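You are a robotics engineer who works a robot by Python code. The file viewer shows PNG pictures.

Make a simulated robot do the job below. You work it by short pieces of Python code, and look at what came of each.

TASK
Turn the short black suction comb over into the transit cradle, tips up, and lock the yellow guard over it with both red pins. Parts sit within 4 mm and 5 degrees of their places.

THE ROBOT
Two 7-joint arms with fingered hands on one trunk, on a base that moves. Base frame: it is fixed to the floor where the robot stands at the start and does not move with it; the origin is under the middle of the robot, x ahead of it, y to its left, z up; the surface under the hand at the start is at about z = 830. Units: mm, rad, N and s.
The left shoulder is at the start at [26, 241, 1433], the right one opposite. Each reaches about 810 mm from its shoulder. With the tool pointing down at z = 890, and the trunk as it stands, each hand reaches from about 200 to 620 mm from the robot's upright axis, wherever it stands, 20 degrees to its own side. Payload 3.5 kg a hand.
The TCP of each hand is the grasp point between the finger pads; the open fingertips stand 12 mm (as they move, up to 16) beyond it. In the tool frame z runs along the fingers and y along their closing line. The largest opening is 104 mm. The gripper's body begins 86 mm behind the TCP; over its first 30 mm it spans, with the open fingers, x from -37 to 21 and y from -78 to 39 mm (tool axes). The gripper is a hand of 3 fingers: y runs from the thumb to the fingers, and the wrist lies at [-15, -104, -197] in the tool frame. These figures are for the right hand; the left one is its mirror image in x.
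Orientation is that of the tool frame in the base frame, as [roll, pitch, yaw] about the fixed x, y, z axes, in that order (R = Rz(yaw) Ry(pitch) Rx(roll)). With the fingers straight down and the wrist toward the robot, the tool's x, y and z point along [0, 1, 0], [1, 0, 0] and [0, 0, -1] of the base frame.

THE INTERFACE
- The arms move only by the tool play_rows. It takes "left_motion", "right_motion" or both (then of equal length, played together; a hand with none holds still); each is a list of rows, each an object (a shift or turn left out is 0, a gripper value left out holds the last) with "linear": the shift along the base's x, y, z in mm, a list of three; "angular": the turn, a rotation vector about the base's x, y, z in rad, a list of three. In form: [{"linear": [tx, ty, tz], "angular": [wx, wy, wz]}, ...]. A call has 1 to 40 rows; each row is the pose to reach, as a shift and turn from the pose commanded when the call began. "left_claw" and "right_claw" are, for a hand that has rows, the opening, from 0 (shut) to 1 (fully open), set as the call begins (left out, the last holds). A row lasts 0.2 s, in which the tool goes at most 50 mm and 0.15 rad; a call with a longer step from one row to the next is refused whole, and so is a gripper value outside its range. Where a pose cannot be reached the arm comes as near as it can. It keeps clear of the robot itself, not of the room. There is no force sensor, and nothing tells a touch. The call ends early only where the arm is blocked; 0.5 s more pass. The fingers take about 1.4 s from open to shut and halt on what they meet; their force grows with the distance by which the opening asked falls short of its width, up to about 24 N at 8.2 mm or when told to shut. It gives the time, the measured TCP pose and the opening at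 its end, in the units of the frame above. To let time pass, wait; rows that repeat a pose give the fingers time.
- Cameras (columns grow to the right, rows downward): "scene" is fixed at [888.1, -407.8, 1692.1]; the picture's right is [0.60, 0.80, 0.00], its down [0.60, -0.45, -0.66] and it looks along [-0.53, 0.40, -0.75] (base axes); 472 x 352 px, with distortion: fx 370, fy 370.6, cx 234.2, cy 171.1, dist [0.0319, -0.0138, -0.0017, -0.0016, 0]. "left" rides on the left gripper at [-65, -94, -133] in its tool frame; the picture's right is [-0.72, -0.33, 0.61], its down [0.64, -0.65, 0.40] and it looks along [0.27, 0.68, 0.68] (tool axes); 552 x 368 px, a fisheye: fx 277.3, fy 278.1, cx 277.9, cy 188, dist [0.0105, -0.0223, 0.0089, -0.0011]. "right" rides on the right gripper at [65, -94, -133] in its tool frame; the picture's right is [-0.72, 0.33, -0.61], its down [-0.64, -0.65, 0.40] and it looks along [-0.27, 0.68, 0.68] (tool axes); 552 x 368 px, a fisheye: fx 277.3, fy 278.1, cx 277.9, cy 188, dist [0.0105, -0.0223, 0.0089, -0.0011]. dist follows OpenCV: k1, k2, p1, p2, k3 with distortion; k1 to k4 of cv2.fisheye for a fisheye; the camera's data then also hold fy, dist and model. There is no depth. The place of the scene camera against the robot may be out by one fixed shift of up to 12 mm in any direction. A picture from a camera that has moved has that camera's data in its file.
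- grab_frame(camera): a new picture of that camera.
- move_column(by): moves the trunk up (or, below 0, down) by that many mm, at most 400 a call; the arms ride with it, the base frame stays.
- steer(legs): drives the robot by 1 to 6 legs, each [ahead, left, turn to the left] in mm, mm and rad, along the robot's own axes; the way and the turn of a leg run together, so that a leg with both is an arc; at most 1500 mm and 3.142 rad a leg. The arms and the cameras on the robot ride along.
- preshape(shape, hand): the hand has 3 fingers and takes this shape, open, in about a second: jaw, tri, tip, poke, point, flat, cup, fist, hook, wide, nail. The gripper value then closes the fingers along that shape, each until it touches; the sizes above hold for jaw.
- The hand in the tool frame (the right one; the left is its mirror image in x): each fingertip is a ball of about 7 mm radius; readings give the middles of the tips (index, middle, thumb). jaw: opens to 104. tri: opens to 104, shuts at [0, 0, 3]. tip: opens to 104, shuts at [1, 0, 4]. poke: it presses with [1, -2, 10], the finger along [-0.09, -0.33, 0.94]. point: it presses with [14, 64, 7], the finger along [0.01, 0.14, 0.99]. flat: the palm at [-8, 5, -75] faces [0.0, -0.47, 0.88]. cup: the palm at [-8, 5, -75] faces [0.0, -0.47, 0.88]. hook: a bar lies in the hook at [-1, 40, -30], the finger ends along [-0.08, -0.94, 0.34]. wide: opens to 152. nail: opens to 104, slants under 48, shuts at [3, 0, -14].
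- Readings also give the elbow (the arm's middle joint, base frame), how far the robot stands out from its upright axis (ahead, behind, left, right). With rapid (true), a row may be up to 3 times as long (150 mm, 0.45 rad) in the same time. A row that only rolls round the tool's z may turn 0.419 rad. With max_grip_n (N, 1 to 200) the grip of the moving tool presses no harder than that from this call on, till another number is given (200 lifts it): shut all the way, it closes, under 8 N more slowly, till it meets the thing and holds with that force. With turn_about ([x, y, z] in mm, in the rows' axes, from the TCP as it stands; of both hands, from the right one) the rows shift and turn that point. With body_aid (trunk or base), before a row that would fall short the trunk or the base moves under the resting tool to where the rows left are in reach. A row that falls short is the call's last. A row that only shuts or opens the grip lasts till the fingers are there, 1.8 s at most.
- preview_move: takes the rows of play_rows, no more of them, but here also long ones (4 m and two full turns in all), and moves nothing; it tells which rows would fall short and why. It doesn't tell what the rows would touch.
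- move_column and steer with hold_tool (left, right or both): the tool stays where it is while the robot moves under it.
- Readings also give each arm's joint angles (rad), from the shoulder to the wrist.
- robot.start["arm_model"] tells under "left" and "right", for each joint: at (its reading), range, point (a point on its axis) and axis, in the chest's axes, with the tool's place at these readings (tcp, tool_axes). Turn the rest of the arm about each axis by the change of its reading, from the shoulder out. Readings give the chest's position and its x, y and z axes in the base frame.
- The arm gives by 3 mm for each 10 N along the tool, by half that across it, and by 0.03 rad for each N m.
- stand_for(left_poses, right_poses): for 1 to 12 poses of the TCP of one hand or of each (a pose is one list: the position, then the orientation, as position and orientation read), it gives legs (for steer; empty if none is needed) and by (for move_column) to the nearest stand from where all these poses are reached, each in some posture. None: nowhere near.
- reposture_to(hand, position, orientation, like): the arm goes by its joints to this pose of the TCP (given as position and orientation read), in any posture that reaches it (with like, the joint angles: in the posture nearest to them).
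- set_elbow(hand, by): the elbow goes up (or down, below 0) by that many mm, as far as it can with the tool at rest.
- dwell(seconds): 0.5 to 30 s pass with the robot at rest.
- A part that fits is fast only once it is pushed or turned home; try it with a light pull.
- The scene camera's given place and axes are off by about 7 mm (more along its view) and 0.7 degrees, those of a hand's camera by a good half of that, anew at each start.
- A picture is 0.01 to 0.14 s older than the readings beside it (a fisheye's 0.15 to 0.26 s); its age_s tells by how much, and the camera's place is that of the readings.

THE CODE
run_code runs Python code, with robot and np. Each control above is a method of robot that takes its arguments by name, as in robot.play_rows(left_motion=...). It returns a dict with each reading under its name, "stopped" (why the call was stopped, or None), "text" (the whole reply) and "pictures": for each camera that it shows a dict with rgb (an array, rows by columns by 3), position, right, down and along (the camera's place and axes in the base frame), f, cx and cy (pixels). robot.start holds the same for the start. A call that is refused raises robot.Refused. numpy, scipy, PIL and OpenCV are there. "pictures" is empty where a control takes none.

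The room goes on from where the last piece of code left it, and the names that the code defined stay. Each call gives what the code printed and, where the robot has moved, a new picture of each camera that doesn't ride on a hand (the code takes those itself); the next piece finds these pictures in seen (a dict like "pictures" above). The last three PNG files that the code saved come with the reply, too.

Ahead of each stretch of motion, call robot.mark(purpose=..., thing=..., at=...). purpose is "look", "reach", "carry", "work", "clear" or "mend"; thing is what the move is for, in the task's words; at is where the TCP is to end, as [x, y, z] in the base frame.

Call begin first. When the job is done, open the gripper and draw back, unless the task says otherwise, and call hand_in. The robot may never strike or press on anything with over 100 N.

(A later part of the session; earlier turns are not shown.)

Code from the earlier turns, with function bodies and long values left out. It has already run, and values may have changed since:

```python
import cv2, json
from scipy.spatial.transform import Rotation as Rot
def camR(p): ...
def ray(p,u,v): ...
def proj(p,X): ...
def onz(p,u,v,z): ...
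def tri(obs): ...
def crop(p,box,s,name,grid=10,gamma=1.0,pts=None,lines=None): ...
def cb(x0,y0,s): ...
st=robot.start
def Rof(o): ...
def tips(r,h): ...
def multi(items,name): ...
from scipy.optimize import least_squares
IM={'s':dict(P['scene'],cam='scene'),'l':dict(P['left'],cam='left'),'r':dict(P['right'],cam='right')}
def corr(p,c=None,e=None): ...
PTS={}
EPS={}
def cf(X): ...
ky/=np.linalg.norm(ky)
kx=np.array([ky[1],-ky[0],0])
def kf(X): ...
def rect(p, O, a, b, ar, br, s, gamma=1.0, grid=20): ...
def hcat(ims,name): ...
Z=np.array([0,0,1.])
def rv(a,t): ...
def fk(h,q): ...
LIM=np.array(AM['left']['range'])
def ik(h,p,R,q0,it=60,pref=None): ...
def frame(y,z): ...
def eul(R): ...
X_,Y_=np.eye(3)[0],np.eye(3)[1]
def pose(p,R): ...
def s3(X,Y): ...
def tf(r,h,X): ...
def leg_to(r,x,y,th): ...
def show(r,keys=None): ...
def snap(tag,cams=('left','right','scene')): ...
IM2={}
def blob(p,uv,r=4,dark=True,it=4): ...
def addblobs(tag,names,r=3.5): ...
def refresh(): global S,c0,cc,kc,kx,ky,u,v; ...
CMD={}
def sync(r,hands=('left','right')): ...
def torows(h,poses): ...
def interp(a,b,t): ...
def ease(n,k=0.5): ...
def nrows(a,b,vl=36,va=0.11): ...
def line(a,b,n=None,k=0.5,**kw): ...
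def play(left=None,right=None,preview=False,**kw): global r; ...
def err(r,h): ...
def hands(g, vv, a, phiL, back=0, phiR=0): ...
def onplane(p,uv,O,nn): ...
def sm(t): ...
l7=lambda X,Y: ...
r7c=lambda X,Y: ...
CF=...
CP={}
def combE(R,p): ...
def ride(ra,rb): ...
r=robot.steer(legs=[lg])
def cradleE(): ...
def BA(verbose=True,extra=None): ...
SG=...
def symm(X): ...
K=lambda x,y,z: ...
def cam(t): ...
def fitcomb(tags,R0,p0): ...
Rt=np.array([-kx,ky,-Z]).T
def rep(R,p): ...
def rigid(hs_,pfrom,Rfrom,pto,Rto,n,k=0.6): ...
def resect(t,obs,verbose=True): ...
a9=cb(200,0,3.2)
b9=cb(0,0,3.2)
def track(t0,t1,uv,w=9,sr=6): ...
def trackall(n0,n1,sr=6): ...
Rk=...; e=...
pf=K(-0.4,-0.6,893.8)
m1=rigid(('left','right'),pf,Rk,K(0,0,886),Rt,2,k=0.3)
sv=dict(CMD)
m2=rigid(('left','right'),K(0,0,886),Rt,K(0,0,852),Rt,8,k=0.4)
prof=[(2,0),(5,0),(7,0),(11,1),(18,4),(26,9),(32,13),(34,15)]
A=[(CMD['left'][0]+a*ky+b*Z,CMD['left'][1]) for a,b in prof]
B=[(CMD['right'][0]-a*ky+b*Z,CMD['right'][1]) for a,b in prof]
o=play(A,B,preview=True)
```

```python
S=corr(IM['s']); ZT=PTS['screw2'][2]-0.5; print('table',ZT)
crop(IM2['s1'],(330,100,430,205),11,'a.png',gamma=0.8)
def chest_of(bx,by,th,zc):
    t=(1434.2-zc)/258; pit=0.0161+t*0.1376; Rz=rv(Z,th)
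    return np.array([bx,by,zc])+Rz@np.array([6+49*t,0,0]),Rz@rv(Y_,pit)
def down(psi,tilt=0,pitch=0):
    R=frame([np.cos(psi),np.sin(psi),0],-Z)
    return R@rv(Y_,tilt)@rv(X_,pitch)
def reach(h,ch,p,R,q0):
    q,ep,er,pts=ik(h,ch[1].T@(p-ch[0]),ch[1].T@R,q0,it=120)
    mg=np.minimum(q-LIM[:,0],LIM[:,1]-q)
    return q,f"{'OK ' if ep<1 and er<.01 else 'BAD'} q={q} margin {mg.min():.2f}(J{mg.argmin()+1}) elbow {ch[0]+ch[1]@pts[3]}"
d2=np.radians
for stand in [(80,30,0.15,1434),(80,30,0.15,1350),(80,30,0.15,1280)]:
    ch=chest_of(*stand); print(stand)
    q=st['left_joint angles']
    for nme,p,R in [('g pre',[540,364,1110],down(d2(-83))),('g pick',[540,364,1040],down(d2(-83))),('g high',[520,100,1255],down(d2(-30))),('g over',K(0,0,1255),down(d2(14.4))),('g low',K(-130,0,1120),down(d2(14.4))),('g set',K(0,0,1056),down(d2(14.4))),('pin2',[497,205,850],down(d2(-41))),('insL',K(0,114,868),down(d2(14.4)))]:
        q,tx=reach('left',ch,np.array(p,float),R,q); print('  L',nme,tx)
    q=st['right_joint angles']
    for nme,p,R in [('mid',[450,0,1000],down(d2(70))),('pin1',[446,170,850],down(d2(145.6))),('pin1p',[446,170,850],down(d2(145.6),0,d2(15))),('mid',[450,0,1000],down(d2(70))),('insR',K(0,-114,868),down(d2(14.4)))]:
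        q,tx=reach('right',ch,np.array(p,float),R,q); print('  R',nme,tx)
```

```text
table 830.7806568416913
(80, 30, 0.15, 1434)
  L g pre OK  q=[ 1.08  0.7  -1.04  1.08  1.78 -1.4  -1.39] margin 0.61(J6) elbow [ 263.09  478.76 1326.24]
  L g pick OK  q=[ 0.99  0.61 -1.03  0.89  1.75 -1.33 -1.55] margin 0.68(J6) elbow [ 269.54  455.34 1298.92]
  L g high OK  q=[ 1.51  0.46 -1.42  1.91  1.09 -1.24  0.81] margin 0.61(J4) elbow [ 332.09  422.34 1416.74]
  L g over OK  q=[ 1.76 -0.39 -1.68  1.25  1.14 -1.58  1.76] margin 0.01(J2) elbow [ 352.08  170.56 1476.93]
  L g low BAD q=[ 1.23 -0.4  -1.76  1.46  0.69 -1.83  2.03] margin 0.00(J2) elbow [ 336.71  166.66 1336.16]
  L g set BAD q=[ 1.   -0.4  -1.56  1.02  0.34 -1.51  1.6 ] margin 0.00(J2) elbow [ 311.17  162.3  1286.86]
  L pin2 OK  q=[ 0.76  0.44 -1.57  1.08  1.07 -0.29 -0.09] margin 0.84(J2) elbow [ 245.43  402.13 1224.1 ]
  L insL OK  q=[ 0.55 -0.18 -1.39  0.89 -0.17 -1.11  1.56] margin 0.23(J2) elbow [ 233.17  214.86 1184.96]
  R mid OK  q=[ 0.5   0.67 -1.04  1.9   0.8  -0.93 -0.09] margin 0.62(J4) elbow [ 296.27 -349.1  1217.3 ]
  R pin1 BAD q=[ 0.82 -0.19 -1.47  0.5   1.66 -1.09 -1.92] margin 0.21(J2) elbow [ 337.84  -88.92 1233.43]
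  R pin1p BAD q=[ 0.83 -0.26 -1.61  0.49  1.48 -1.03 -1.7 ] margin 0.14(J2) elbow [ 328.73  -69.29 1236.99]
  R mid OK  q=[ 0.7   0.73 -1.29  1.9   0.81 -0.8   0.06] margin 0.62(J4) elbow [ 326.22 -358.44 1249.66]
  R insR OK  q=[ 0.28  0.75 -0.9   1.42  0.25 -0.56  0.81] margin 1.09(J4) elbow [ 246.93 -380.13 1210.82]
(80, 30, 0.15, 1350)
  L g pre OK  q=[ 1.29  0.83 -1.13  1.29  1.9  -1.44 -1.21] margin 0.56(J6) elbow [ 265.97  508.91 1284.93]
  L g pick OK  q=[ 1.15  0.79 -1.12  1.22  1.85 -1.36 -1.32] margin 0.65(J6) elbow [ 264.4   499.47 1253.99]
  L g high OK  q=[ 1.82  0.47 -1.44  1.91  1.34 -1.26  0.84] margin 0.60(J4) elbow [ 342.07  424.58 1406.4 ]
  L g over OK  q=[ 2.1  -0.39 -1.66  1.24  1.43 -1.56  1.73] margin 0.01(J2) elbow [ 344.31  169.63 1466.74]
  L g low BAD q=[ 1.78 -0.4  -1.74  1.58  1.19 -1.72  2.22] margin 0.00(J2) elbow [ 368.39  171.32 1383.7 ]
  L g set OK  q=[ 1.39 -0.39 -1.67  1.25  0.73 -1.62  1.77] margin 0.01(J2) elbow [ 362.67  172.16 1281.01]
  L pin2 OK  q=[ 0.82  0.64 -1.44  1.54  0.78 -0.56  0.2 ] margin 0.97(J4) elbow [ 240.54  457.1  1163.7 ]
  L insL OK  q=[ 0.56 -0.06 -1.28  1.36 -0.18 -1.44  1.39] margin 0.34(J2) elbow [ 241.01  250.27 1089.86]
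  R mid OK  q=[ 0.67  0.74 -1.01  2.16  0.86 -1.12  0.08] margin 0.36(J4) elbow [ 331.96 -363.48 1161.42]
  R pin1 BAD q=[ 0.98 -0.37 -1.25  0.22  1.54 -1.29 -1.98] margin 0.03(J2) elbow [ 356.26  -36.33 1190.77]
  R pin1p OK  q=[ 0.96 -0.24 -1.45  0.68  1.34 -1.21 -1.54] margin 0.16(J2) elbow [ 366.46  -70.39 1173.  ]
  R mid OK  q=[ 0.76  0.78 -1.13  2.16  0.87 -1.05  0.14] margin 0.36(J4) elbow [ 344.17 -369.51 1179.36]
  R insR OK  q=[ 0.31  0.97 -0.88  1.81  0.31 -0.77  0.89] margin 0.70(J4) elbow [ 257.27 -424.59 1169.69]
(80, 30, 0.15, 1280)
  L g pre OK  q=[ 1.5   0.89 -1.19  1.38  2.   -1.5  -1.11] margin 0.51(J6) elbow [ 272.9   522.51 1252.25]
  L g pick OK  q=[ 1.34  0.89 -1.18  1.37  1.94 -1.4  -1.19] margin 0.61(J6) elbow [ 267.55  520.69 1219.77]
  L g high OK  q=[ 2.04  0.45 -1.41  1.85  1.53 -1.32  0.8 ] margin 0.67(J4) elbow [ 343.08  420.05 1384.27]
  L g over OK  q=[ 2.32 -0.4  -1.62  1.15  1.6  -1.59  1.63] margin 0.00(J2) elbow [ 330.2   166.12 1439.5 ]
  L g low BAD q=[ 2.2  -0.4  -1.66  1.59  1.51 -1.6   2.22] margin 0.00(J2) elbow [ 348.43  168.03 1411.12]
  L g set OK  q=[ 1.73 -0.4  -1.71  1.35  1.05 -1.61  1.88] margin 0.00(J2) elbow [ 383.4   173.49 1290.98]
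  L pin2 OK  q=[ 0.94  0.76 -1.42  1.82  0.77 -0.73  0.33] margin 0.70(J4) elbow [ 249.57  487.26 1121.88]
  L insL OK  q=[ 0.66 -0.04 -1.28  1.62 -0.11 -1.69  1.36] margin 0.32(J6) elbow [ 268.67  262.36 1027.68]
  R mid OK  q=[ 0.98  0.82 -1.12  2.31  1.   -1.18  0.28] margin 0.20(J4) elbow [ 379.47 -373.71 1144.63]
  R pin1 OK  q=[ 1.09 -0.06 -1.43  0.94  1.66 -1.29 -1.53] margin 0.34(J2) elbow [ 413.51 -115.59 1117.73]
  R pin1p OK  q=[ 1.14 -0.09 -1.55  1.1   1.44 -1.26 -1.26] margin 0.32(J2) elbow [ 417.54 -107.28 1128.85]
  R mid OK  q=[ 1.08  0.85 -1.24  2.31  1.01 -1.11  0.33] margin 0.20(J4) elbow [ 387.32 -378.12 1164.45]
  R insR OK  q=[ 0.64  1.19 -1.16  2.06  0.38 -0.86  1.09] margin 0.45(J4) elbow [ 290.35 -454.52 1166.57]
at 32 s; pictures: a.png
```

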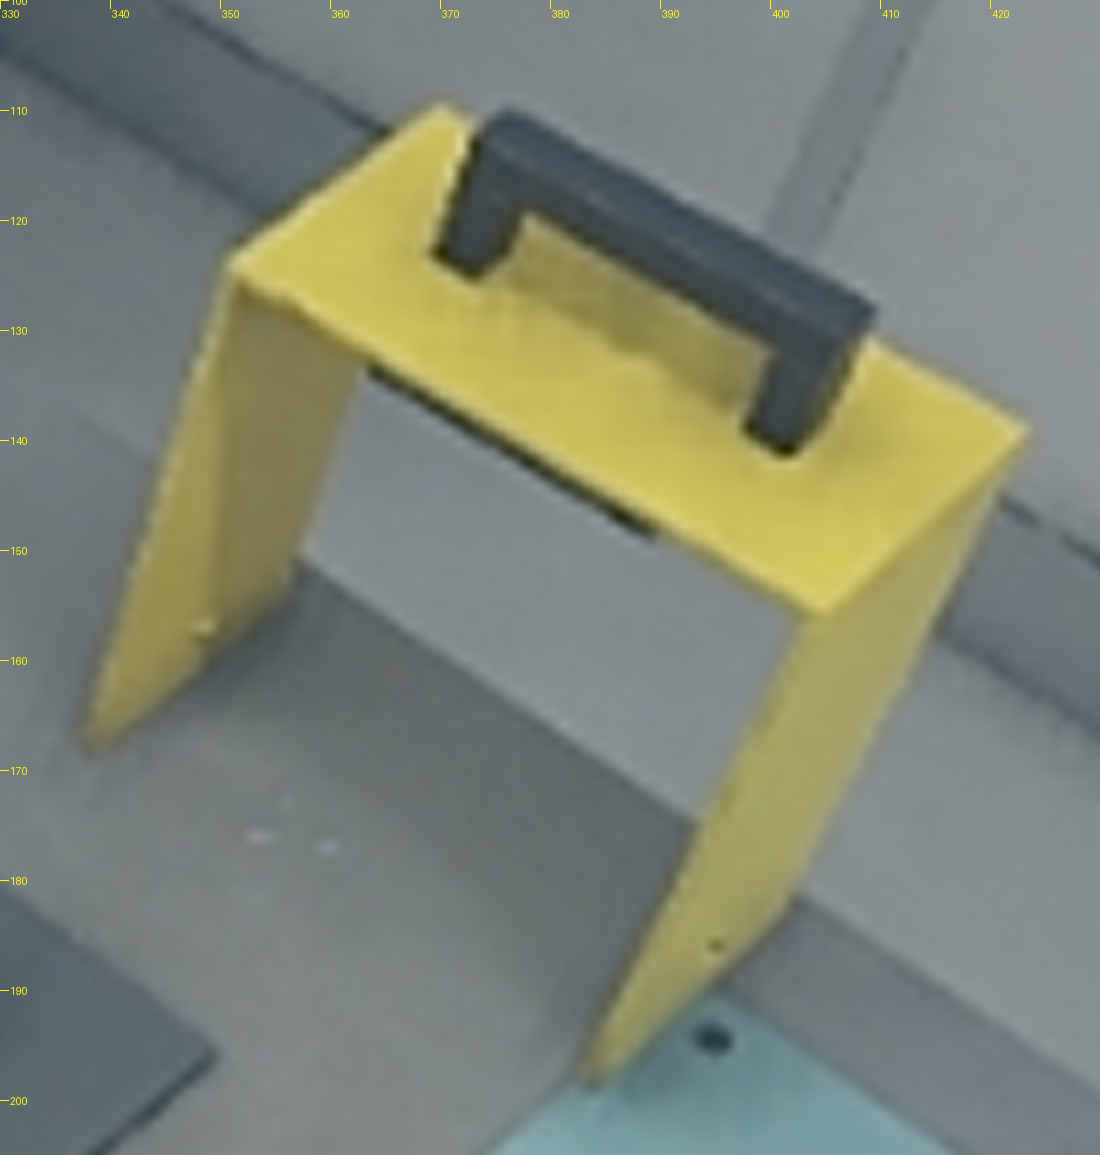

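```python
sg_=cb(330,100,11)
GO={'tA':sg_(227,262),'tB':sg_(440,102),'tC':sg_(1030,427),'tD':sg_(823,612),'fA':sg_(84,754),'fD':sg_(594,1093),'hA':sg_(477,133),'hB':sg_(510,107),'hC':sg_(878,308),'hD':sg_(843,337),'pA':sg_(430,255),'pD':sg_(787,460),'hole':sg_(716,945)}
def gm(x):
    gx,gy,ga,Lh,Wh,H,hl,hw,hh,hz=x
    a=np.array([np.cos(ga),np.sin(ga),0]);b=np.array([-np.sin(ga),np.cos(ga),0]);G=lambda s_,t,z:np.array([gx,gy,ZT+z])+s_*a+t*b
    return {'tA':G(-Lh,-Wh,H),'tB':G(-Lh,Wh,H),'tC':G(Lh,Wh,H),'tD':G(Lh,-Wh,H),'fA':G(-Lh,-Wh,0),'fD':G(Lh,-Wh,1.5),'hA':G(-hl,-hw,H+hh),'hB':G(-hl,hw,H+hh),'hC':G(hl,hw,H+hh),'hD':G(hl,-hw,H+hh),'pA':G(-hl,-hw,H),'pD':G(hl,-hw,H),'hole':G(Lh,0,hz)}
s_=least_squares(lambda x:np.r_[np.concatenate([proj(S,p)[0]-GO[k] for k,p in gm(x).items()]),(x[3]-81.5)*0.5],[540,366,0.12,81,46,183,50,7,35,22])
GX=s_.x; print(GX,np.degrees(GX[2]),np.round(s_.fun,1))
def score(h,ch,lst,q0):
    q=q0;m=9
    for p,R in lst:
        q,ep,er,pts=ik(h,ch[1].T@(np.array(p,float)-ch[0]),ch[1].T@R,q,it=40)
        mg=np.minimum(q-LIM[:,0],LIM[:,1]-q).min()
        m=min(m,mg if ep<1 and er<.01 else -1)
    return round(float(m),2)
GL=[([540,364,1110],down(d2(-83))),([540,364,1040],down(d2(-83))),([520,100,1255],down(d2(-30))),(K(0,0,1255),down(d2(14.4))),(K(0,0,1056),down(d2(14.4)))]
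for zc in (1434,1350):
  for by in (-195,-140,-80):
    print('guard',zc,by,[(th,score('left',chest_of(90,by,th,zc),GL[:2],st['left_joint angles']),score('left',chest_of(90,by,th,zc),GL[2:],st['left_joint angles'])) for th in (-0.2,0,0.23)])
RL_=[([450,0,1000],down(d2(70))),([446,170,850],down(d2(145.6)))];RI=[(K(0,-114,868),down(d2(14.4)))]
LL=[([497,205,850],down(d2(-41)))];LI=[(K(0,114,868),down(d2(14.4)))]
for zc in (1350,1280):
  for by in (-80,0,80):
    print('pins',zc,by,[(th,[score(h,chest_of(90,by,th,zc),l_,st[h+'_joint angles']) for h,l_ in (('right',RL_),('right',RI),('left',LL),('left',LI))]) for th in (0,0.23,0.5)])
```

```text
[535.11 362.05   0.11  81.74  44.75 182.06  48.85   7.19  39.09  25.46] 6.09199858939915 [ 0.3 -0.  -0.1  0.1  0.  -0.   0.5  0.1 -0.7 -0.3 -0.6 -0.2  0.   0.1  0.1  0.1  0.1  0.   0.3  0.   0.2  0.2  0.   0.  -0.5 -0.2  0.1]
guard 1434 -195 [(-0.2, -1.0, -1.0), (0, -1.0, 0.36), (0.23, -1.0, 0.5)]
guard 1434 -140 [(-0.2, 0.39, 0.19), (0, -1.0, 0.37), (0.23, -1.0, 0.49)]
guard 1434 -80 [(-0.2, 0.5, 0.15), (0, 0.43, 0.34), (0.23, -1.0, 0.3)]
guard 1350 -195 [(-0.2, 0.18, -1.0), (0, -1.0, 0.36), (0.23, -1.0, 0.5)]
guard 1350 -140 [(-0.2, 0.35, 0.21), (0, 0.28, 0.37), (0.23, -1.0, 0.47)]
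guard 1350 -80 [(-0.2, 0.47, 0.17), (0, 0.38, 0.34), (0.23, 0.33, 0.28)]
pins 1350 -80 [(0, [-1.0, 0.82, 0.89, 0.52]), (0.23, [-1.0, 0.63, 0.85, 0.46]), (0.5, [0.22, 0.45, 0.59, 0.33])]
pins 1350 0 [(0, [-1.0, 0.78, 0.81, 0.41]), (0.23, [0.1, 0.61, 0.76, 0.32]), (0.5, [0.08, 0.46, 0.53, 0.15])]
pins 1350 80 [(0, [0.04, 0.82, 0.79, 0.27]), (0.23, [0.21, 0.66, 0.66, 0.12]), (0.5, [0.02, 0.25, 0.44, -1.0])]
pins 1280 -80 [(0, [-1.0, 0.56, 0.62, 0.45]), (0.23, [-1.0, 0.37, 0.82, 0.42]), (0.5, [0.06, 0.19, 0.68, 0.34])]
pins 1280 0 [(0, [-1.0, 0.53, 0.54, 0.32]), (0.23, [0.14, 0.35, 0.74, 0.3]), (0.5, [-1.0, 0.21, 0.6, 0.17])]
pins 1280 80 [(0, [0.25, 0.57, 0.53, 0.23]), (0.23, [0.04, 0.41, 0.7, 0.14]), (0.5, [-1.0, 0.32, 0.5, -1.0])]
at 32 s; pictures: none, as the robot has not moved
```

```python
robot.mark(purpose='clear',thing='short black suction comb',at=[487,-13,1135])
r=robot.move_column(by=188); show(r); print(r['chest axes']); r12=r; sync(r)
BS=(90,-75,0.15)
def pre(p,R,rnow=None,B=None):
    # pose that the steer to B turns into (p,R)
    x0,y0,t0=(rnow or r)['robot x, y, heading'];B=B or BS;Q=rv(Z,t0-B[2])
    return np.array([x0,y0,0])+Q@(np.array(p,float)-np.array([B[0],B[1],0])),Q@R
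from scipy.spatial.transform import RotationSpline
from scipy.interpolate import CubicSpline
def spline(ws,n,k=0.5,ts=None):
    if ts is None:
        d=[max(np.linalg.norm(b[0]-a[0])/45,np.linalg.norm(Rot.from_matrix(b[1]@a[1].T).as_rotvec())/0.135) for a,b in zip(ws,ws[1:])]
        ts=np.r_[0,np.cumsum(d)]/sum(d)
    cs=CubicSpline(ts,[w[0] for w in ws],bc_type='natural')
    from scipy.spatial.transform import Slerp
    sl=Slerp(ts,Rot.from_matrix([w[1] for w in ws]))
    t=np.clip(ease(n,k),0,1); return [(cs(x),sl(x).as_matrix()) for x in t]
def steps(h,A):
    B=[CMD[h]]+A
    return max(np.linalg.norm(b[0]-a[0]) for a,b in zip(B,B[1:])),max(np.linalg.norm(Rot.from_matrix(b[1]@a[1].T).as_rotvec()) for a,b in zip(B,B[1:]))
psiG=GX[2]-np.pi/2
tL=pre([GX[0],GX[1],1115],down(psiG)); tR=pre(K(-25,-215,1010),down(d2(18)))
print(tL[0],tR[0])
A=spline([CMD['left'],tL],28,0.4); B=spline([CMD['right'],(np.array([520,-290,1090.]),down(d2(115),0,0)@rv(X_,0)),tR],32,0.3)
A=A+[A[-1]]*4
print(steps('left',A),steps('right',B))
o=play(A,B,preview=True)
```

```text
stopped: None
  clock 35.0
  left_position [488.0, -12.9, 1135.0]
  left_orientation [-0.161, -1.533, 1.972]
  left_grip_width 151.7
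  left_joint angles [0.922, 0.442, -0.901, 0.923, 2.452, -1.888, 2.986]
  left_elbow [267.0, 202.2, 1198.6]
  right_position [529.6, -173.2, 1139.3]
  right_orientation [-2.752, 1.528, -0.94]
  right_grip_width 151.4
  right_joint angles [1.009, 0.443, -1.018, 0.916, 2.48, -1.864, 3.007]
  right_elbow [436.2, -470.7, 1216.9]
  robot x, y, heading [90.5, -194.5, 0.229]
  chest position [102.4, -190.9, 1362.2]
[[0.9738, 0.2246, -0.0366], [-0.2247, 0.9744, 0.0], [0.0357, 0.0082, 0.9993]]
[ 499.73  276.31 1115.  ] [ 557.92 -389.19 1010.  ]
(np.float64(12.714298106979651), np.float64(0.09153773375128435)) (np.float64(9.944525834975117), np.float64(0.1310486250419516))
left hand would fall short: row 6, 7, 8, 9, 10, 11, 12, 13, 14, 15, 16, 17, 18, 19, 20, 21, 22, 23, 24, 25, 26, 27, 28, 29, 30, 31, 32 (row 6: joint 5, 7 at its end (1 is at the shoulder); short by 10.0 mm and 0.07 rad; another posture of the arm reaches the last pose; with body_aid the robot looks for a place from which the rows are in reach)
right hand would fall short: row 4, 5, 6, 7, 8, 9, 10, 11, 12, 13, 14, 15, 16, 17, 18, 19, 20, 21, 22, 23, 24, 25, 26, 27, 28, 29, 30, 31, 32 (row 4: joint 5, 7 at its end (1 is at the shoulder); short by 6.0 mm and 0.14 rad; another posture of the arm reaches the last pose; with body_aid the robot looks for a place from which the rows are in reach)
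left fingertips at the last pose, as now bent (base frame): [[509.0, 194.0, 1130.0], [526.0, 196.0, 1129.0], [484.0, 358.0, 1132.0]]
right fingertips at the last pose, as now bent (base frame): [[633.0, -353.0, 1025.0], [639.0, -368.0, 1024.0], [481.0, -421.0, 1027.0]]
at 35 s; pictures: scene
```

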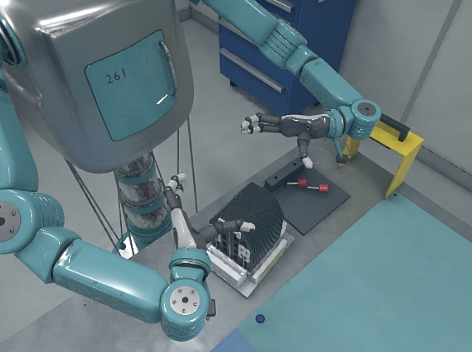

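```python
psiG=GX[2]+np.pi/2
GL=[([535,362,1110],down(psiG)),([535,362,1042],down(psiG)),([520,200,1200],down(d2(65))),(K(0,0,1255),down(d2(14.4))),(K(0,0,1056),down(d2(14.4)))]
for B_ in [(90,-194,0.229),(90,-130,0.229),(90,-130,0.35),(90,-75,0.15),(90,-75,0.3),(90,-75,0.45)]:
    ch=chest_of(*B_,1362); q=st['left_joint angles']; print(B_)
    for p,R in GL:
        q,tx=reach('left',ch,np.array(p,float),R,q); print('   ',tx)
```

```text
(90, -194, 0.229)
    OK  q=[ 1.   -0.11  0.53  1.25 -1.05 -1.61  0.8 ] margin 0.30(J2) elbow [ 330.19   90.86 1204.58]
    OK  q=[ 0.88 -0.06  0.47  1.16 -0.94 -1.53  0.94] margin 0.34(J2) elbow [ 308.58   99.06 1175.72]
    OK  q=[ 0.85 -0.32  0.18  1.85 -0.93 -1.93  0.26] margin 0.08(J6) elbow [ 314.83   13.18 1180.61]
    OK  q=[ 2.09  0.27 -1.73  1.94  1.33 -1.45  1.71] margin 0.55(J6) elbow [ 323.62  161.67 1490.73]
    OK  q=[ 1.47  0.26 -1.78  1.92  0.71 -1.51  1.79] margin 0.50(J6) elbow [ 349.18  165.21 1309.6 ]
(90, -130, 0.229)
    OK  q=[ 0.9  -0.19  0.38  1.39 -1.05 -1.74  0.85] margin 0.21(J2) elbow [ 319.55  121.26 1183.57]
    OK  q=[ 0.78 -0.14  0.32  1.32 -0.92 -1.66  1.01] margin 0.26(J2) elbow [ 295.32  131.56 1154.78]
    BAD q=[ 0.8  -0.38  0.01  1.88 -0.99 -2.01  0.38] margin 0.00(J6) elbow [ 304.37   51.3  1174.1 ]
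    OK  q=[ 2.11  0.06 -1.73  1.8   1.38 -1.46  1.78] margin 0.46(J2) elbow [ 338.88  164.71 1498.73]
    OK  q=[ 1.49  0.05 -1.8   1.78  0.76 -1.54  1.86] margin 0.45(J2) elbow [ 368.41  167.6  1314.28]
(90, -130, 0.35)
    OK  q=[ 0.95 -0.19  0.19  1.2  -0.92 -1.76  0.99] margin 0.21(J2) elbow [ 297.67  147.05 1198.32]
    OK  q=[ 0.86 -0.12  0.1   1.12 -0.79 -1.68  1.14] margin 0.28(J2) elbow [ 277.69  157.7  1173.22]
    BAD q=[ 0.83 -0.38 -0.13  1.74 -0.86 -2.01  0.51] margin 0.00(J6) elbow [ 286.96   75.71 1182.02]
    OK  q=[ 2.07 -0.06 -1.68  1.68  1.36 -1.44  1.68] margin 0.34(J2) elbow [ 315.24  159.28 1488.07]
    OK  q=[ 1.43 -0.07 -1.75  1.67  0.72 -1.51  1.73] margin 0.33(J2) elbow [ 336.26  164.18 1298.86]
(90, -75, 0.15)
    OK  q=[ 0.81 -0.26  0.36  1.58 -1.12 -1.81  0.84] margin 0.14(J2) elbow [ 322.37  135.36 1165.48]
    OK  q=[ 0.68 -0.2   0.31  1.51 -0.99 -1.74  1.  ] margin 0.20(J2) elbow [ 295.13  146.96 1136.02]
    BAD q=[ 0.74 -0.4  -0.05  1.94 -1.11 -2.01  0.41] margin 0.00(J2) elbow [ 307.36   80.41 1165.57]
    OK  q=[ 2.14 -0.04 -1.74  1.71  1.43 -1.49  1.85] margin 0.36(J2) elbow [ 360.68  168.46 1503.34]
    OK  q=[ 1.5  -0.06 -1.81  1.69  0.81 -1.57  1.95] margin 0.35(J2) elbow [ 393.18  169.1  1317.92]
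(90, -75, 0.3)
    OK  q=[ 0.86 -0.26  0.16  1.37 -0.99 -1.85  0.98] margin 0.14(J2) elbow [ 299.67  164.17 1179.77]
    OK  q=[ 0.76 -0.2   0.09  1.29 -0.87 -1.77  1.14] margin 0.21(J2) elbow [ 277.3   175.65 1153.32]
    BAD q=[ 0.79 -0.4  -0.2   1.78 -0.96 -2.01  0.55] margin 0.00(J2) elbow [ 288.77  109.33 1174.57]
    OK  q=[ 2.09 -0.18 -1.67  1.57  1.39 -1.47  1.73] margin 0.22(J2) elbow [ 331.7   164.41 1488.29]
    OK  q=[ 1.41 -0.19 -1.74  1.55  0.72 -1.56  1.77] margin 0.21(J2) elbow [ 352.29  168.67 1293.98]
(90, -75, 0.45)
    OK  q=[ 0.96 -0.24 -0.1   1.12 -0.75 -1.88  1.18] margin 0.13(J6) elbow [ 277.29  199.01 1204.25]
    OK  q=[ 0.89 -0.16 -0.24  1.03 -0.59 -1.79  1.35] margin 0.22(J6) elbow [ 260.37  213.07 1183.14]
    BAD q=[ 0.87 -0.4  -0.38  1.6  -0.72 -2.01  0.74] margin 0.00(J2) elbow [ 271.75  138.13 1191.98]
    OK  q=[ 2.06 -0.33 -1.62  1.44  1.35 -1.45  1.61] margin 0.07(J2) elbow [ 301.82  155.72 1474.83]
    OK  q=[ 1.29 -0.33 -1.66  1.42  0.61 -1.55  1.58] margin 0.07(J2) elbow [ 309.56  159.26 1268.26]
at 35 s; pictures: none, as the robot has not moved
```

```python
gxy=np.array([GX[0],GX[1],0]); psiK=np.arctan2(kx[1],kx[0])
tL=(gxy+1110*Z,down(psiG)); tR=(K(-25,-215,1010),down(d2(18)))
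midL=(np.array([505,170,1150.]),interp(CMD['left'],tL,0.5)[1])
midR=(np.array([535,-260,1110.]),frame(-Z*0.75-ky*0.66,ky*0.75-Z*0.66))
A=spline([CMD['left'],midL,tL],26,0.4); B=spline([CMD['right'],midR,tR],30,0.3)
A=A+[A[-1]]*4
print(steps('left',A),steps('right',B))
o=play(A,B,preview=True)
chain=A[:26:3]+[tL,(gxy+1042*Z,down(psiG))]+spline([(gxy+1042*Z,down(psiG)),(gxy+1100*Z-10*Y_,down(psiG)),(np.array([520,200,1215.]),down(d2(60))),(K(0,0,1265),down(psiK))],16)+line((K(0,0,1265),down(psiK)),(K(0,0,1056),down(psiK)),6)
o=play(chain,preview=True)
```

```text
(np.float64(18.02861520131034), np.float64(0.10330836407310703)) (np.float64(7.813866229405946), np.float64(0.13524959392374133))
left hand would fall short: row 6, 7, 8, 9, 10, 11, 12, 13, 14, 15, 16, 17 (row 6: joint 5, 6 at its end (1 is at the shoulder); short by 13.0 mm and 0.087 rad; another posture of the arm reaches the last pose; with body_aid the robot looks for a place from which the rows are in reach)
right hand would fall short: row 30 (row 30: joint 6 at its end (1 is at the shoulder); short by 4.0 mm and 4.154 rad; another posture of the arm reaches the last pose; with body_aid the robot looks for a place from which the rows are in reach)
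left fingertips at the last pose, as now bent (base frame): [[532.0, 443.0, 1125.0], [515.0, 443.0, 1124.0], [544.0, 278.0, 1127.0]]
right fingertips at the last pose, as now bent (base frame): [[618.0, -275.0, 1025.0], [624.0, -292.0, 1024.0], [461.0, -332.0, 1027.0]]
left hand would fall short: row 3, 4, 5, 6, 7 (row 3: joint 5, 6 at its end (1 is at the shoulder); short by 29.0 mm and 0.175 rad; another posture of the arm reaches the last pose; with body_aid the robot looks for a place from which the rows are in reach)
left fingertips at the last pose, as now bent (base frame): [[592.0, -78.0, 1071.0], [589.0, -61.0, 1070.0], [430.0, -113.0, 1073.0]]
at 35 s; pictures: scene
```

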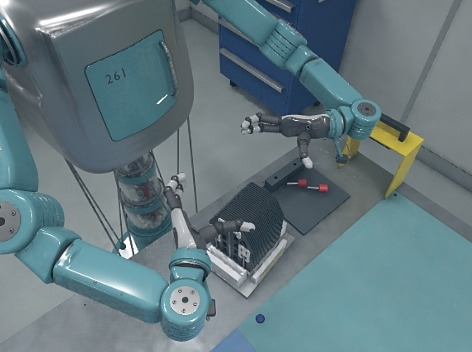

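```python
def chest(r): return np.array(r['chest position']),np.array(r['chest axes']).T
def jpath(h,r,tgt,qg,n,k=0.4,lift=0,verbose=True):
    ch=chest(r); q0=np.array(r[h+'_joint angles'])
    q1,tx=reach(h,ch,tgt[0],tgt[1],qg)
    if verbose: print(h,tx)
    def W(q):
        p,R,pts,_=fk(h,q); return ch[0]+ch[1]@p,ch[1]@R,ch[0]+pts@ch[1].T
    p0,R0,_=W(q0); dp=CMD[h][0]-p0; dw=Rot.from_matrix(CMD[h][1]@R0.T).as_rotvec()
    out=[]
    for i,t in enumerate(ease(n,k)):
        p,R,pts=W(q0+(q1-q0)*t)
        out.append((p+dp*(1-t)+lift*np.sin(np.pi*t)*Z,Rot.from_rotvec(dw*(1-t)).as_matrix()@R))
        if verbose and i%3==2: print('  ',out[-1][0].round(),'z',R[:,2],'wrist',pts[5].round(),'elbow',pts[3].round())
    out[-1]=tgt
    return out
A=jpath('left',r12,tL,[1,0.1,-0.6,1.25,-0.3,-1.7,1.2],24)
B=jpath('right',r12,tR,[0.5,0.8,-1.0,1.6,0.5,-1.2,0.6],24)
print(steps('left',A),steps('right',B))
o=play(A,B,preview=True)
```

```text
left OK  q=[ 1.   -0.1   0.53  1.2  -1.05 -1.59  0.82] margin 0.30(J2) elbow [ 326.46   92.37 1210.07]
   [ 510.  -18. 1121.] z [ 0.24 -0.97 -0.02] wrist [ 554.  195. 1172.] elbow [ 276.  196. 1198.]
   [ 550.   -9. 1107.] z [ 0.25 -0.96 -0.11] wrist [ 565.  188. 1210.] elbow [ 286.  183. 1200.]
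   [ 601.   25. 1102.] z [ 0.29 -0.92 -0.25] wrist [ 571.  189. 1250.] elbow [ 296.  167. 1202.]
   [ 648.   90. 1106.] z [ 0.37 -0.81 -0.45] wrist [ 570.  198. 1285.] elbow [ 306.  151. 1205.]
   [ 664.  177. 1113.] z [ 0.44 -0.6  -0.67] wrist [ 562.  213. 1308.] elbow [ 314.  134. 1207.]
   [ 641.  263. 1115.] z [ 0.39 -0.34 -0.86] wrist [ 552.  231. 1317.] elbow [ 320.  118. 1208.]
   [ 590.  326. 1112.] z [ 0.22 -0.12 -0.97] wrist [ 540.  246. 1315.] elbow [ 324.  103. 1209.]
   [ 535.  362. 1110.] z [-0.  0. -1.] wrist [ 531.  257. 1307.] elbow [ 326.   92. 1210.]
right OK  q=[ 0.65  0.94 -1.03  2.19  0.43 -1.28  1.06] margin 0.33(J4) elbow [ 349.95 -615.43 1207.84]
   [ 518. -181. 1104.] z [-0.27  0.96 -0.1 ] wrist [ 664. -339. 1164.] elbow [ 430. -485. 1210.]
   [ 507. -196. 1062.] z [-0.34  0.92 -0.19] wrist [ 644. -338. 1166.] elbow [ 422. -503. 1205.]
   [ 500. -220. 1021.] z [-0.43  0.85 -0.31] wrist [ 617. -338. 1170.] elbow [ 410. -525. 1200.]
   [ 501. -248.  988.] z [-0.52  0.7  -0.49] wrist [ 583. -339. 1175.] elbow [ 397. -548. 1198.]
   [ 510. -275.  972.] z [-0.52  0.5  -0.69] wrist [ 545. -341. 1183.] elbow [ 383. -569. 1198.]
   [ 522. -294.  974.] z [-0.4   0.28 -0.87] wrist [ 507. -345. 1191.] elbow [ 370. -589. 1200.]
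   [ 533. -303.  989.] z [-0.2   0.11 -0.97] wrist [ 473. -349. 1200.] elbow [ 359. -604. 1204.]
   [ 541. -306. 1010.] z [-0.  0. -1.] wrist [ 446. -353. 1207.] elbow [ 350. -615. 1208.]
(np.float64(30.292335364325048), np.float64(0.16282308060396777)) (np.float64(16.303573050786607), np.float64(0.17625260632607462))
right hand would fall short: row 24 (row 24: joint 6 at its end (1 is at the shoulder); short by 5.0 mm and 4.154 rad; another posture of the arm reaches the last pose; with body_aid the robot looks for a place from which the rows are in reach)
left fingertips at the last pose, as now bent (base frame): [[532.0, 443.0, 1125.0], [515.0, 443.0, 1124.0], [544.0, 278.0, 1127.0]]
right fingertips at the last pose, as now bent (base frame): [[618.0, -275.0, 1025.0], [624.0, -292.0, 1024.0], [461.0, -332.0, 1027.0]]
at 35 s; pictures: scene
```

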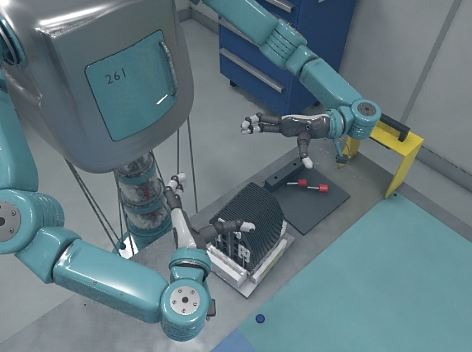

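```python
def torows(h,poses):
    p0,R0=CMD[h];out=[];wp=np.zeros(3)
    for p,R in poses:
        w=Rot.from_matrix(R@R0.T).as_rotvec();n_=np.linalg.norm(w)
        if n_>1e-6:
            w2=w-2*np.pi*w/n_
            if np.linalg.norm(w2-wp)<np.linalg.norm(w-wp): w=w2
        wp=w; out.append({'linear':[float(x) for x in p-p0],'angular':[float(x) for x in w]})
    return out
A=jpath('left',r12,tL,[1,0.1,-0.6,1.25,-0.3,-1.7,1.2],29,k=0.3,lift=30,verbose=False)
B=jpath('right',r12,tR,[0.5,0.8,-1.0,1.6,0.5,-1.2,0.6],29,k=0.3,lift=50,verbose=False)
print(steps('left',A),steps('right',B))
o=play(A,B,preview=True)
if o['text'].startswith('every row'):
    robot.mark(purpose='reach',thing='yellow guard',at=[float(GX[0]),float(GX[1]),1042])
    play(A,B,left_claw=0.45,right_claw=0.45); show(r); print(err(r,'left'),err(r,'right'))
    r13=r; snap('13')
    crop(cam('l13'),(0,0,552,368),3,'a.png',grid=20,pts=list(gm(GX).values()));crop(cam('r13'),(0,0,552,368),3,'b.png',grid=20,pts=[PTS[k] for g in SG for k in g]);crop(cam('s13'),(120,0,472,352),3.5,'c.png',grid=20)
```

```text
(np.float64(24.110512923793287), np.float64(0.12986932517626276)) (np.float64(10.363789297132186), np.float64(0.13931875196293933))
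every row is in reach
left fingertips at the last pose, as now bent (base frame): [[532.0, 443.0, 1125.0], [515.0, 443.0, 1124.0], [544.0, 278.0, 1127.0]]
right fingertips at the last pose, as now bent (base frame): [[618.0, -275.0, 1025.0], [624.0, -292.0, 1024.0], [461.0, -332.0, 1027.0]]
stopped: None
  clock 41.4
  left_position [533.9, 360.0, 1112.3]
  left_orientation [3.141, -0.001, -3.029]
  left_grip_width 67.3
  left_joint angles [1.47, 0.77, -1.511, 1.211, 0.878, -1.71, 1.873]
  left_elbow [253.2, 283.7, 1333.9]
  right_position [540.7, -307.3, 1010.2]
  right_orientation [3.139, -0.002, 1.879]
  right_grip_width 68.1
  right_joint angles [0.974, 1.007, -1.421, 2.187, 0.454, -1.192, 1.264]
  right_elbow [376.6, -619.6, 1255.5]
  robot x, y, heading [90.5, -194.5, 0.229]
  chest position [102.2, -191.0, 1362.0]
(array([-1.21, -2.05,  2.3 ]), array([0.48, 1.06, 6.27])) (array([ 0.11, -1.33,  0.2 ]), array([ 2.7 , -1.86, -5.96]))
at 41 s; pictures: scene, a.png, b.png, c.png
```

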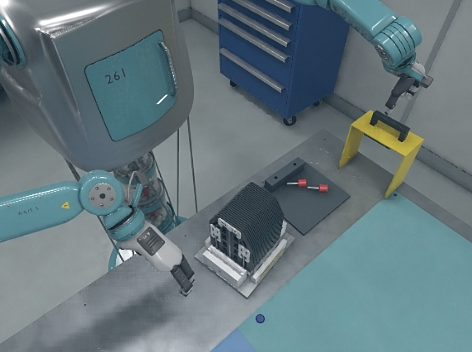

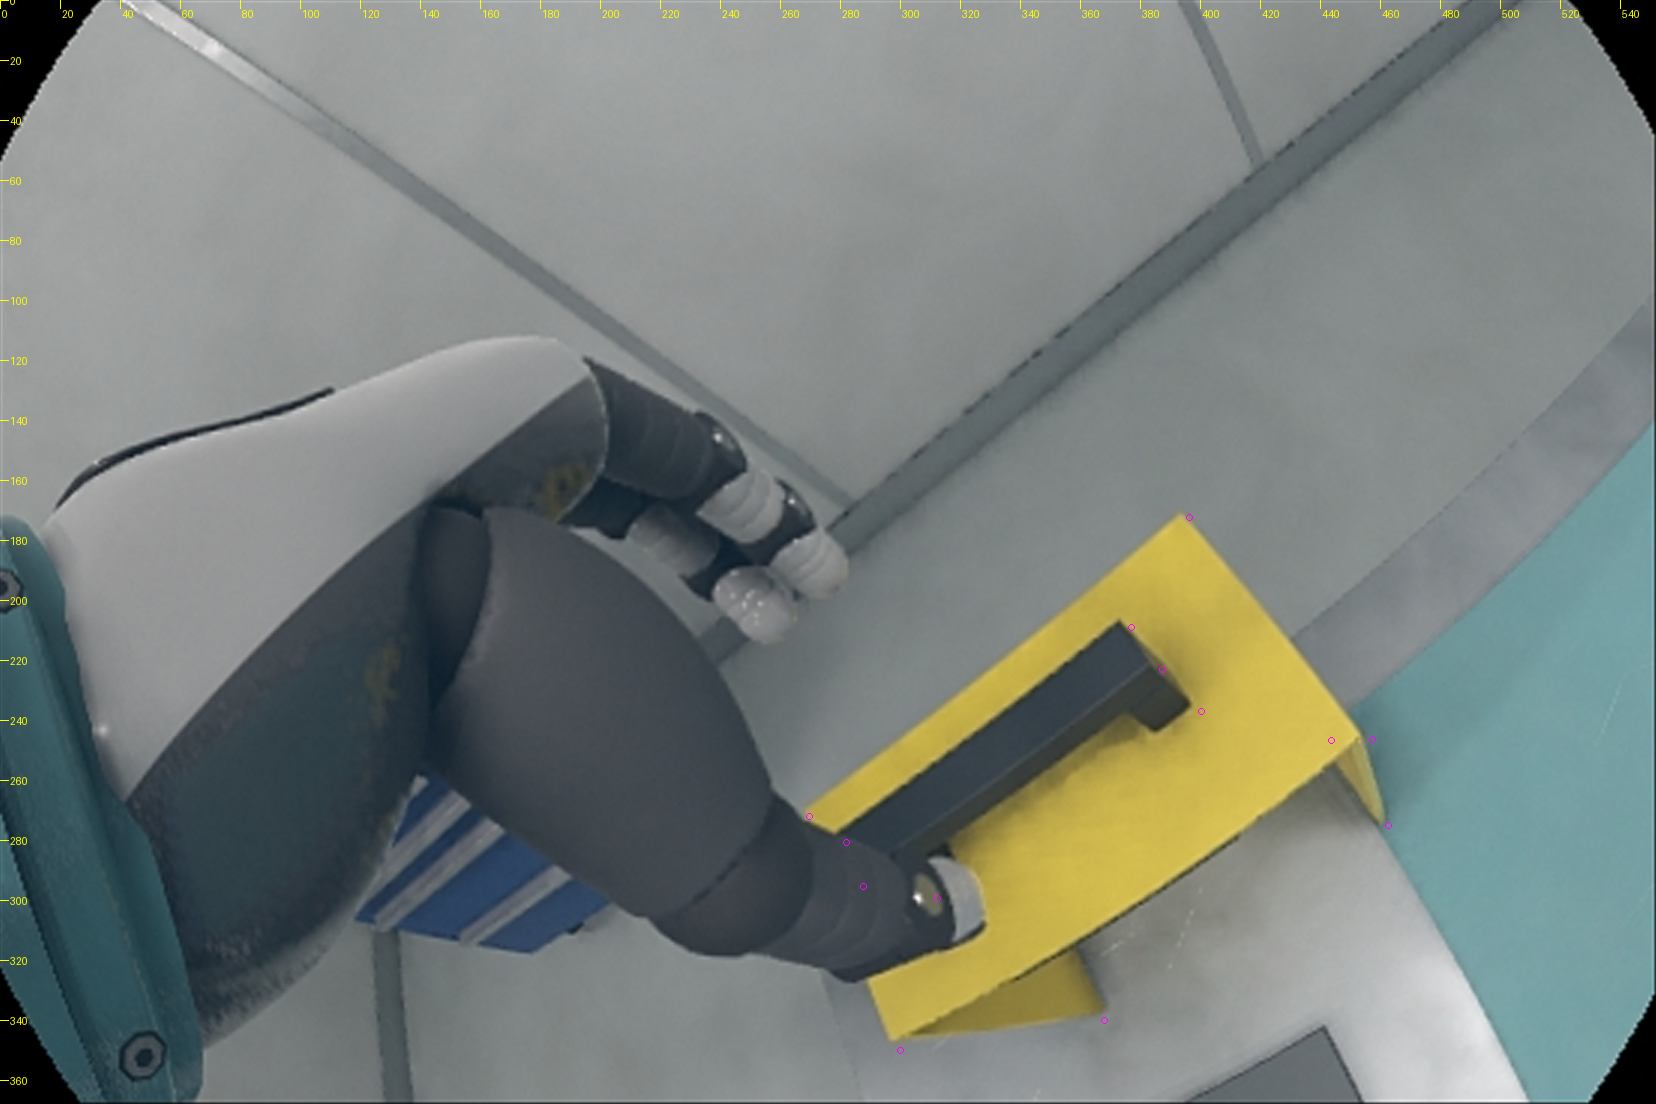

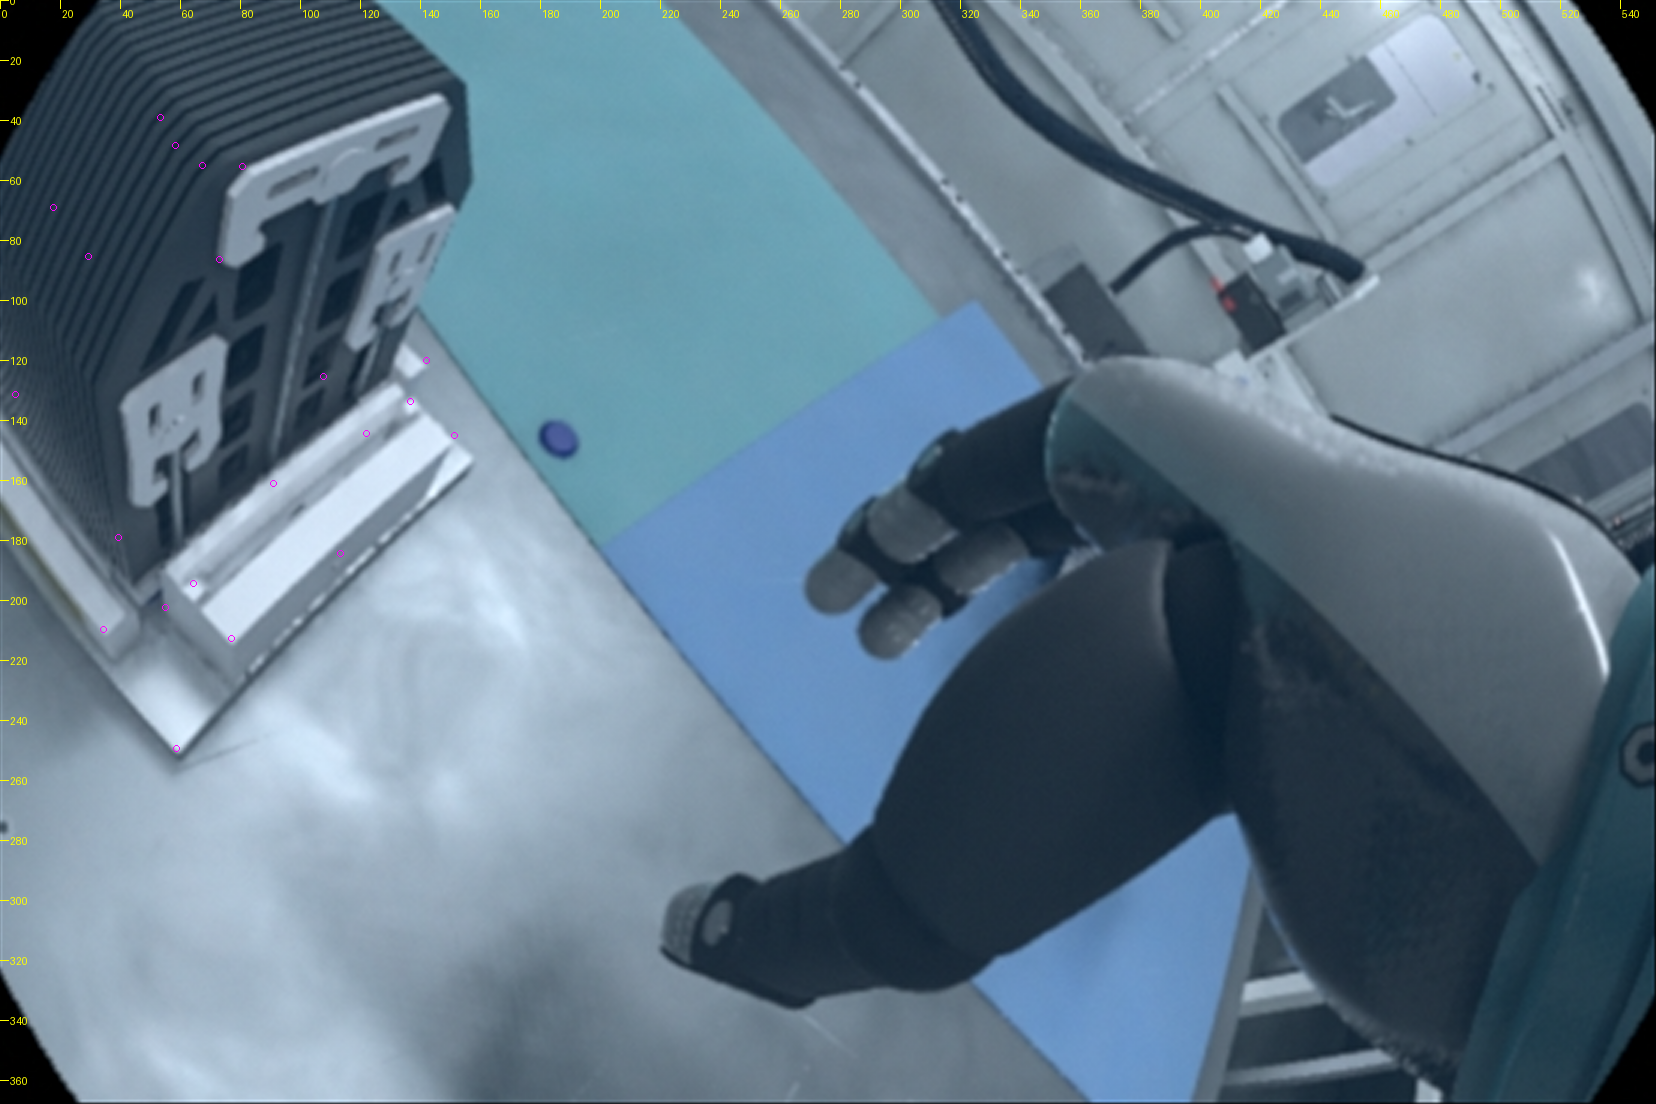

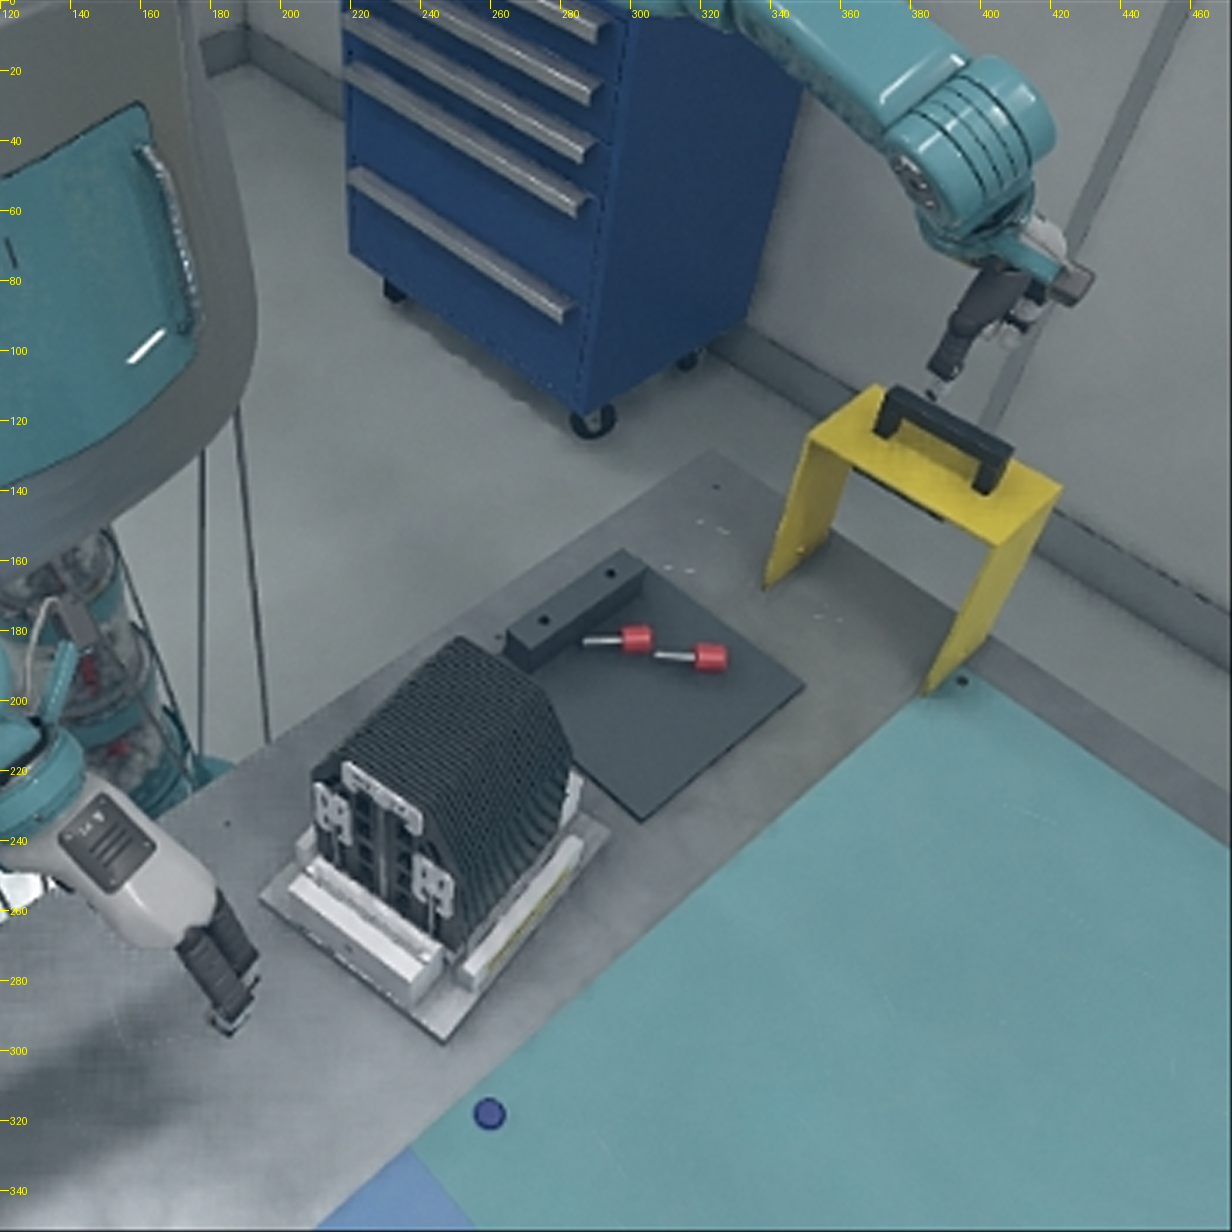

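```python
print(r13['left_fingertips'],r13['right_fingertips'])
t3=cb(0,0,3)
GL13={'tC':t3(1183,512),'tD':t3(1359,735),'tA':t3(891,1041),'fA':t3(1106,1012),'fD':t3(1385,824),'hC':t3(1118,619),'hD':t3(1152,660),'pD':t3(1192,706)}
def resg(x):
    g=gm(x[:10]); q=corr(IM2['l13'],e=x[10:16]); S_=corr(IM['s'],e=np.r_[x[16:19],0,0,0])
    return np.r_[np.concatenate([proj(S_,p)[0]-GO[k] for k,p in g.items()])/0.3,np.concatenate([proj(q,g[k])[0]-uv for k,uv in GL13.items()])/0.35,x[10:16]/[1,1,1,2.5,2.5,2.5],x[16:19]/1.5,(proj(q,PTS['matC'])[0]-t3(1324,1025))/1.0]
s_=least_squares(resg,np.r_[GX,np.zeros(9)]); print(s_.x,np.degrees(s_.x[2])); print(np.round(s_.fun,1))
GX2=s_.x[:10]
def resg2(x):
    xx=GX2.copy(); xx[:3]=x[:3]; g=gm(xx); q=cam('l13')
    return np.concatenate([proj(q,g[k]+x[3]*Z)[0]-uv for k,uv in GL13.items()])
s2=least_squares(resg2,np.r_[GX2[:3],0]); print(s2.x,np.degrees(s2.x[2]),np.round(s2.fun,1))
crop(cam('l13'),(340,160,470,290),8,'a.png',gamma=0.7)
crop(cam('r13'),(30,110,170,260),8,'b.png',gamma=1.3)
```

```text
[[-5.9, 41.2, 3.8], [11.2, 41.0, 3.6], [0.0, -42.3, 3.7]] [[6.3, 42.1, 4.1], [-11.2, 41.4, 4.1], [-0.1, -42.7, 3.2]]
[533.98 363.32   0.1   81.07  44.31 184.21  48.79   7.35  39.54  27.79   1.37   0.39  -1.19  -2.15  -4.59   1.2    0.42  -2.67  -0.02] 5.856080151543763
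[ 2.3 -0.2  0.6  0.6 -0.7  0.   0.9 -0.3 -1.8  0.5 -3.5  0.2  0.4 -0.2  1.  -0.4  0.8 -0.5  1.  -0.3  0.8  0.7 -0.1  0.2 -2.3 -1.2 -1.6  0.6  2.  -1.2  0.8
 -0.4 -3.3  1.5 -0.6 -1.1  1.6 -0.2 -1.4  2.   0.9 -1.1  1.4  0.4 -1.2 -0.9 -1.8  0.5  0.3 -1.8 -0.   1.2  0.6]
[534.   364.84   0.1   -0.29] 5.77876346749012 [-0.5  0.3  0.7 -0.5  0.2 -0.2 -1.7  0.7 -0.8 -0.2  0.8 -0.2 -0.2  0.6  0.3 -0.4]
at 41 s; pictures: a.png, b.png
```

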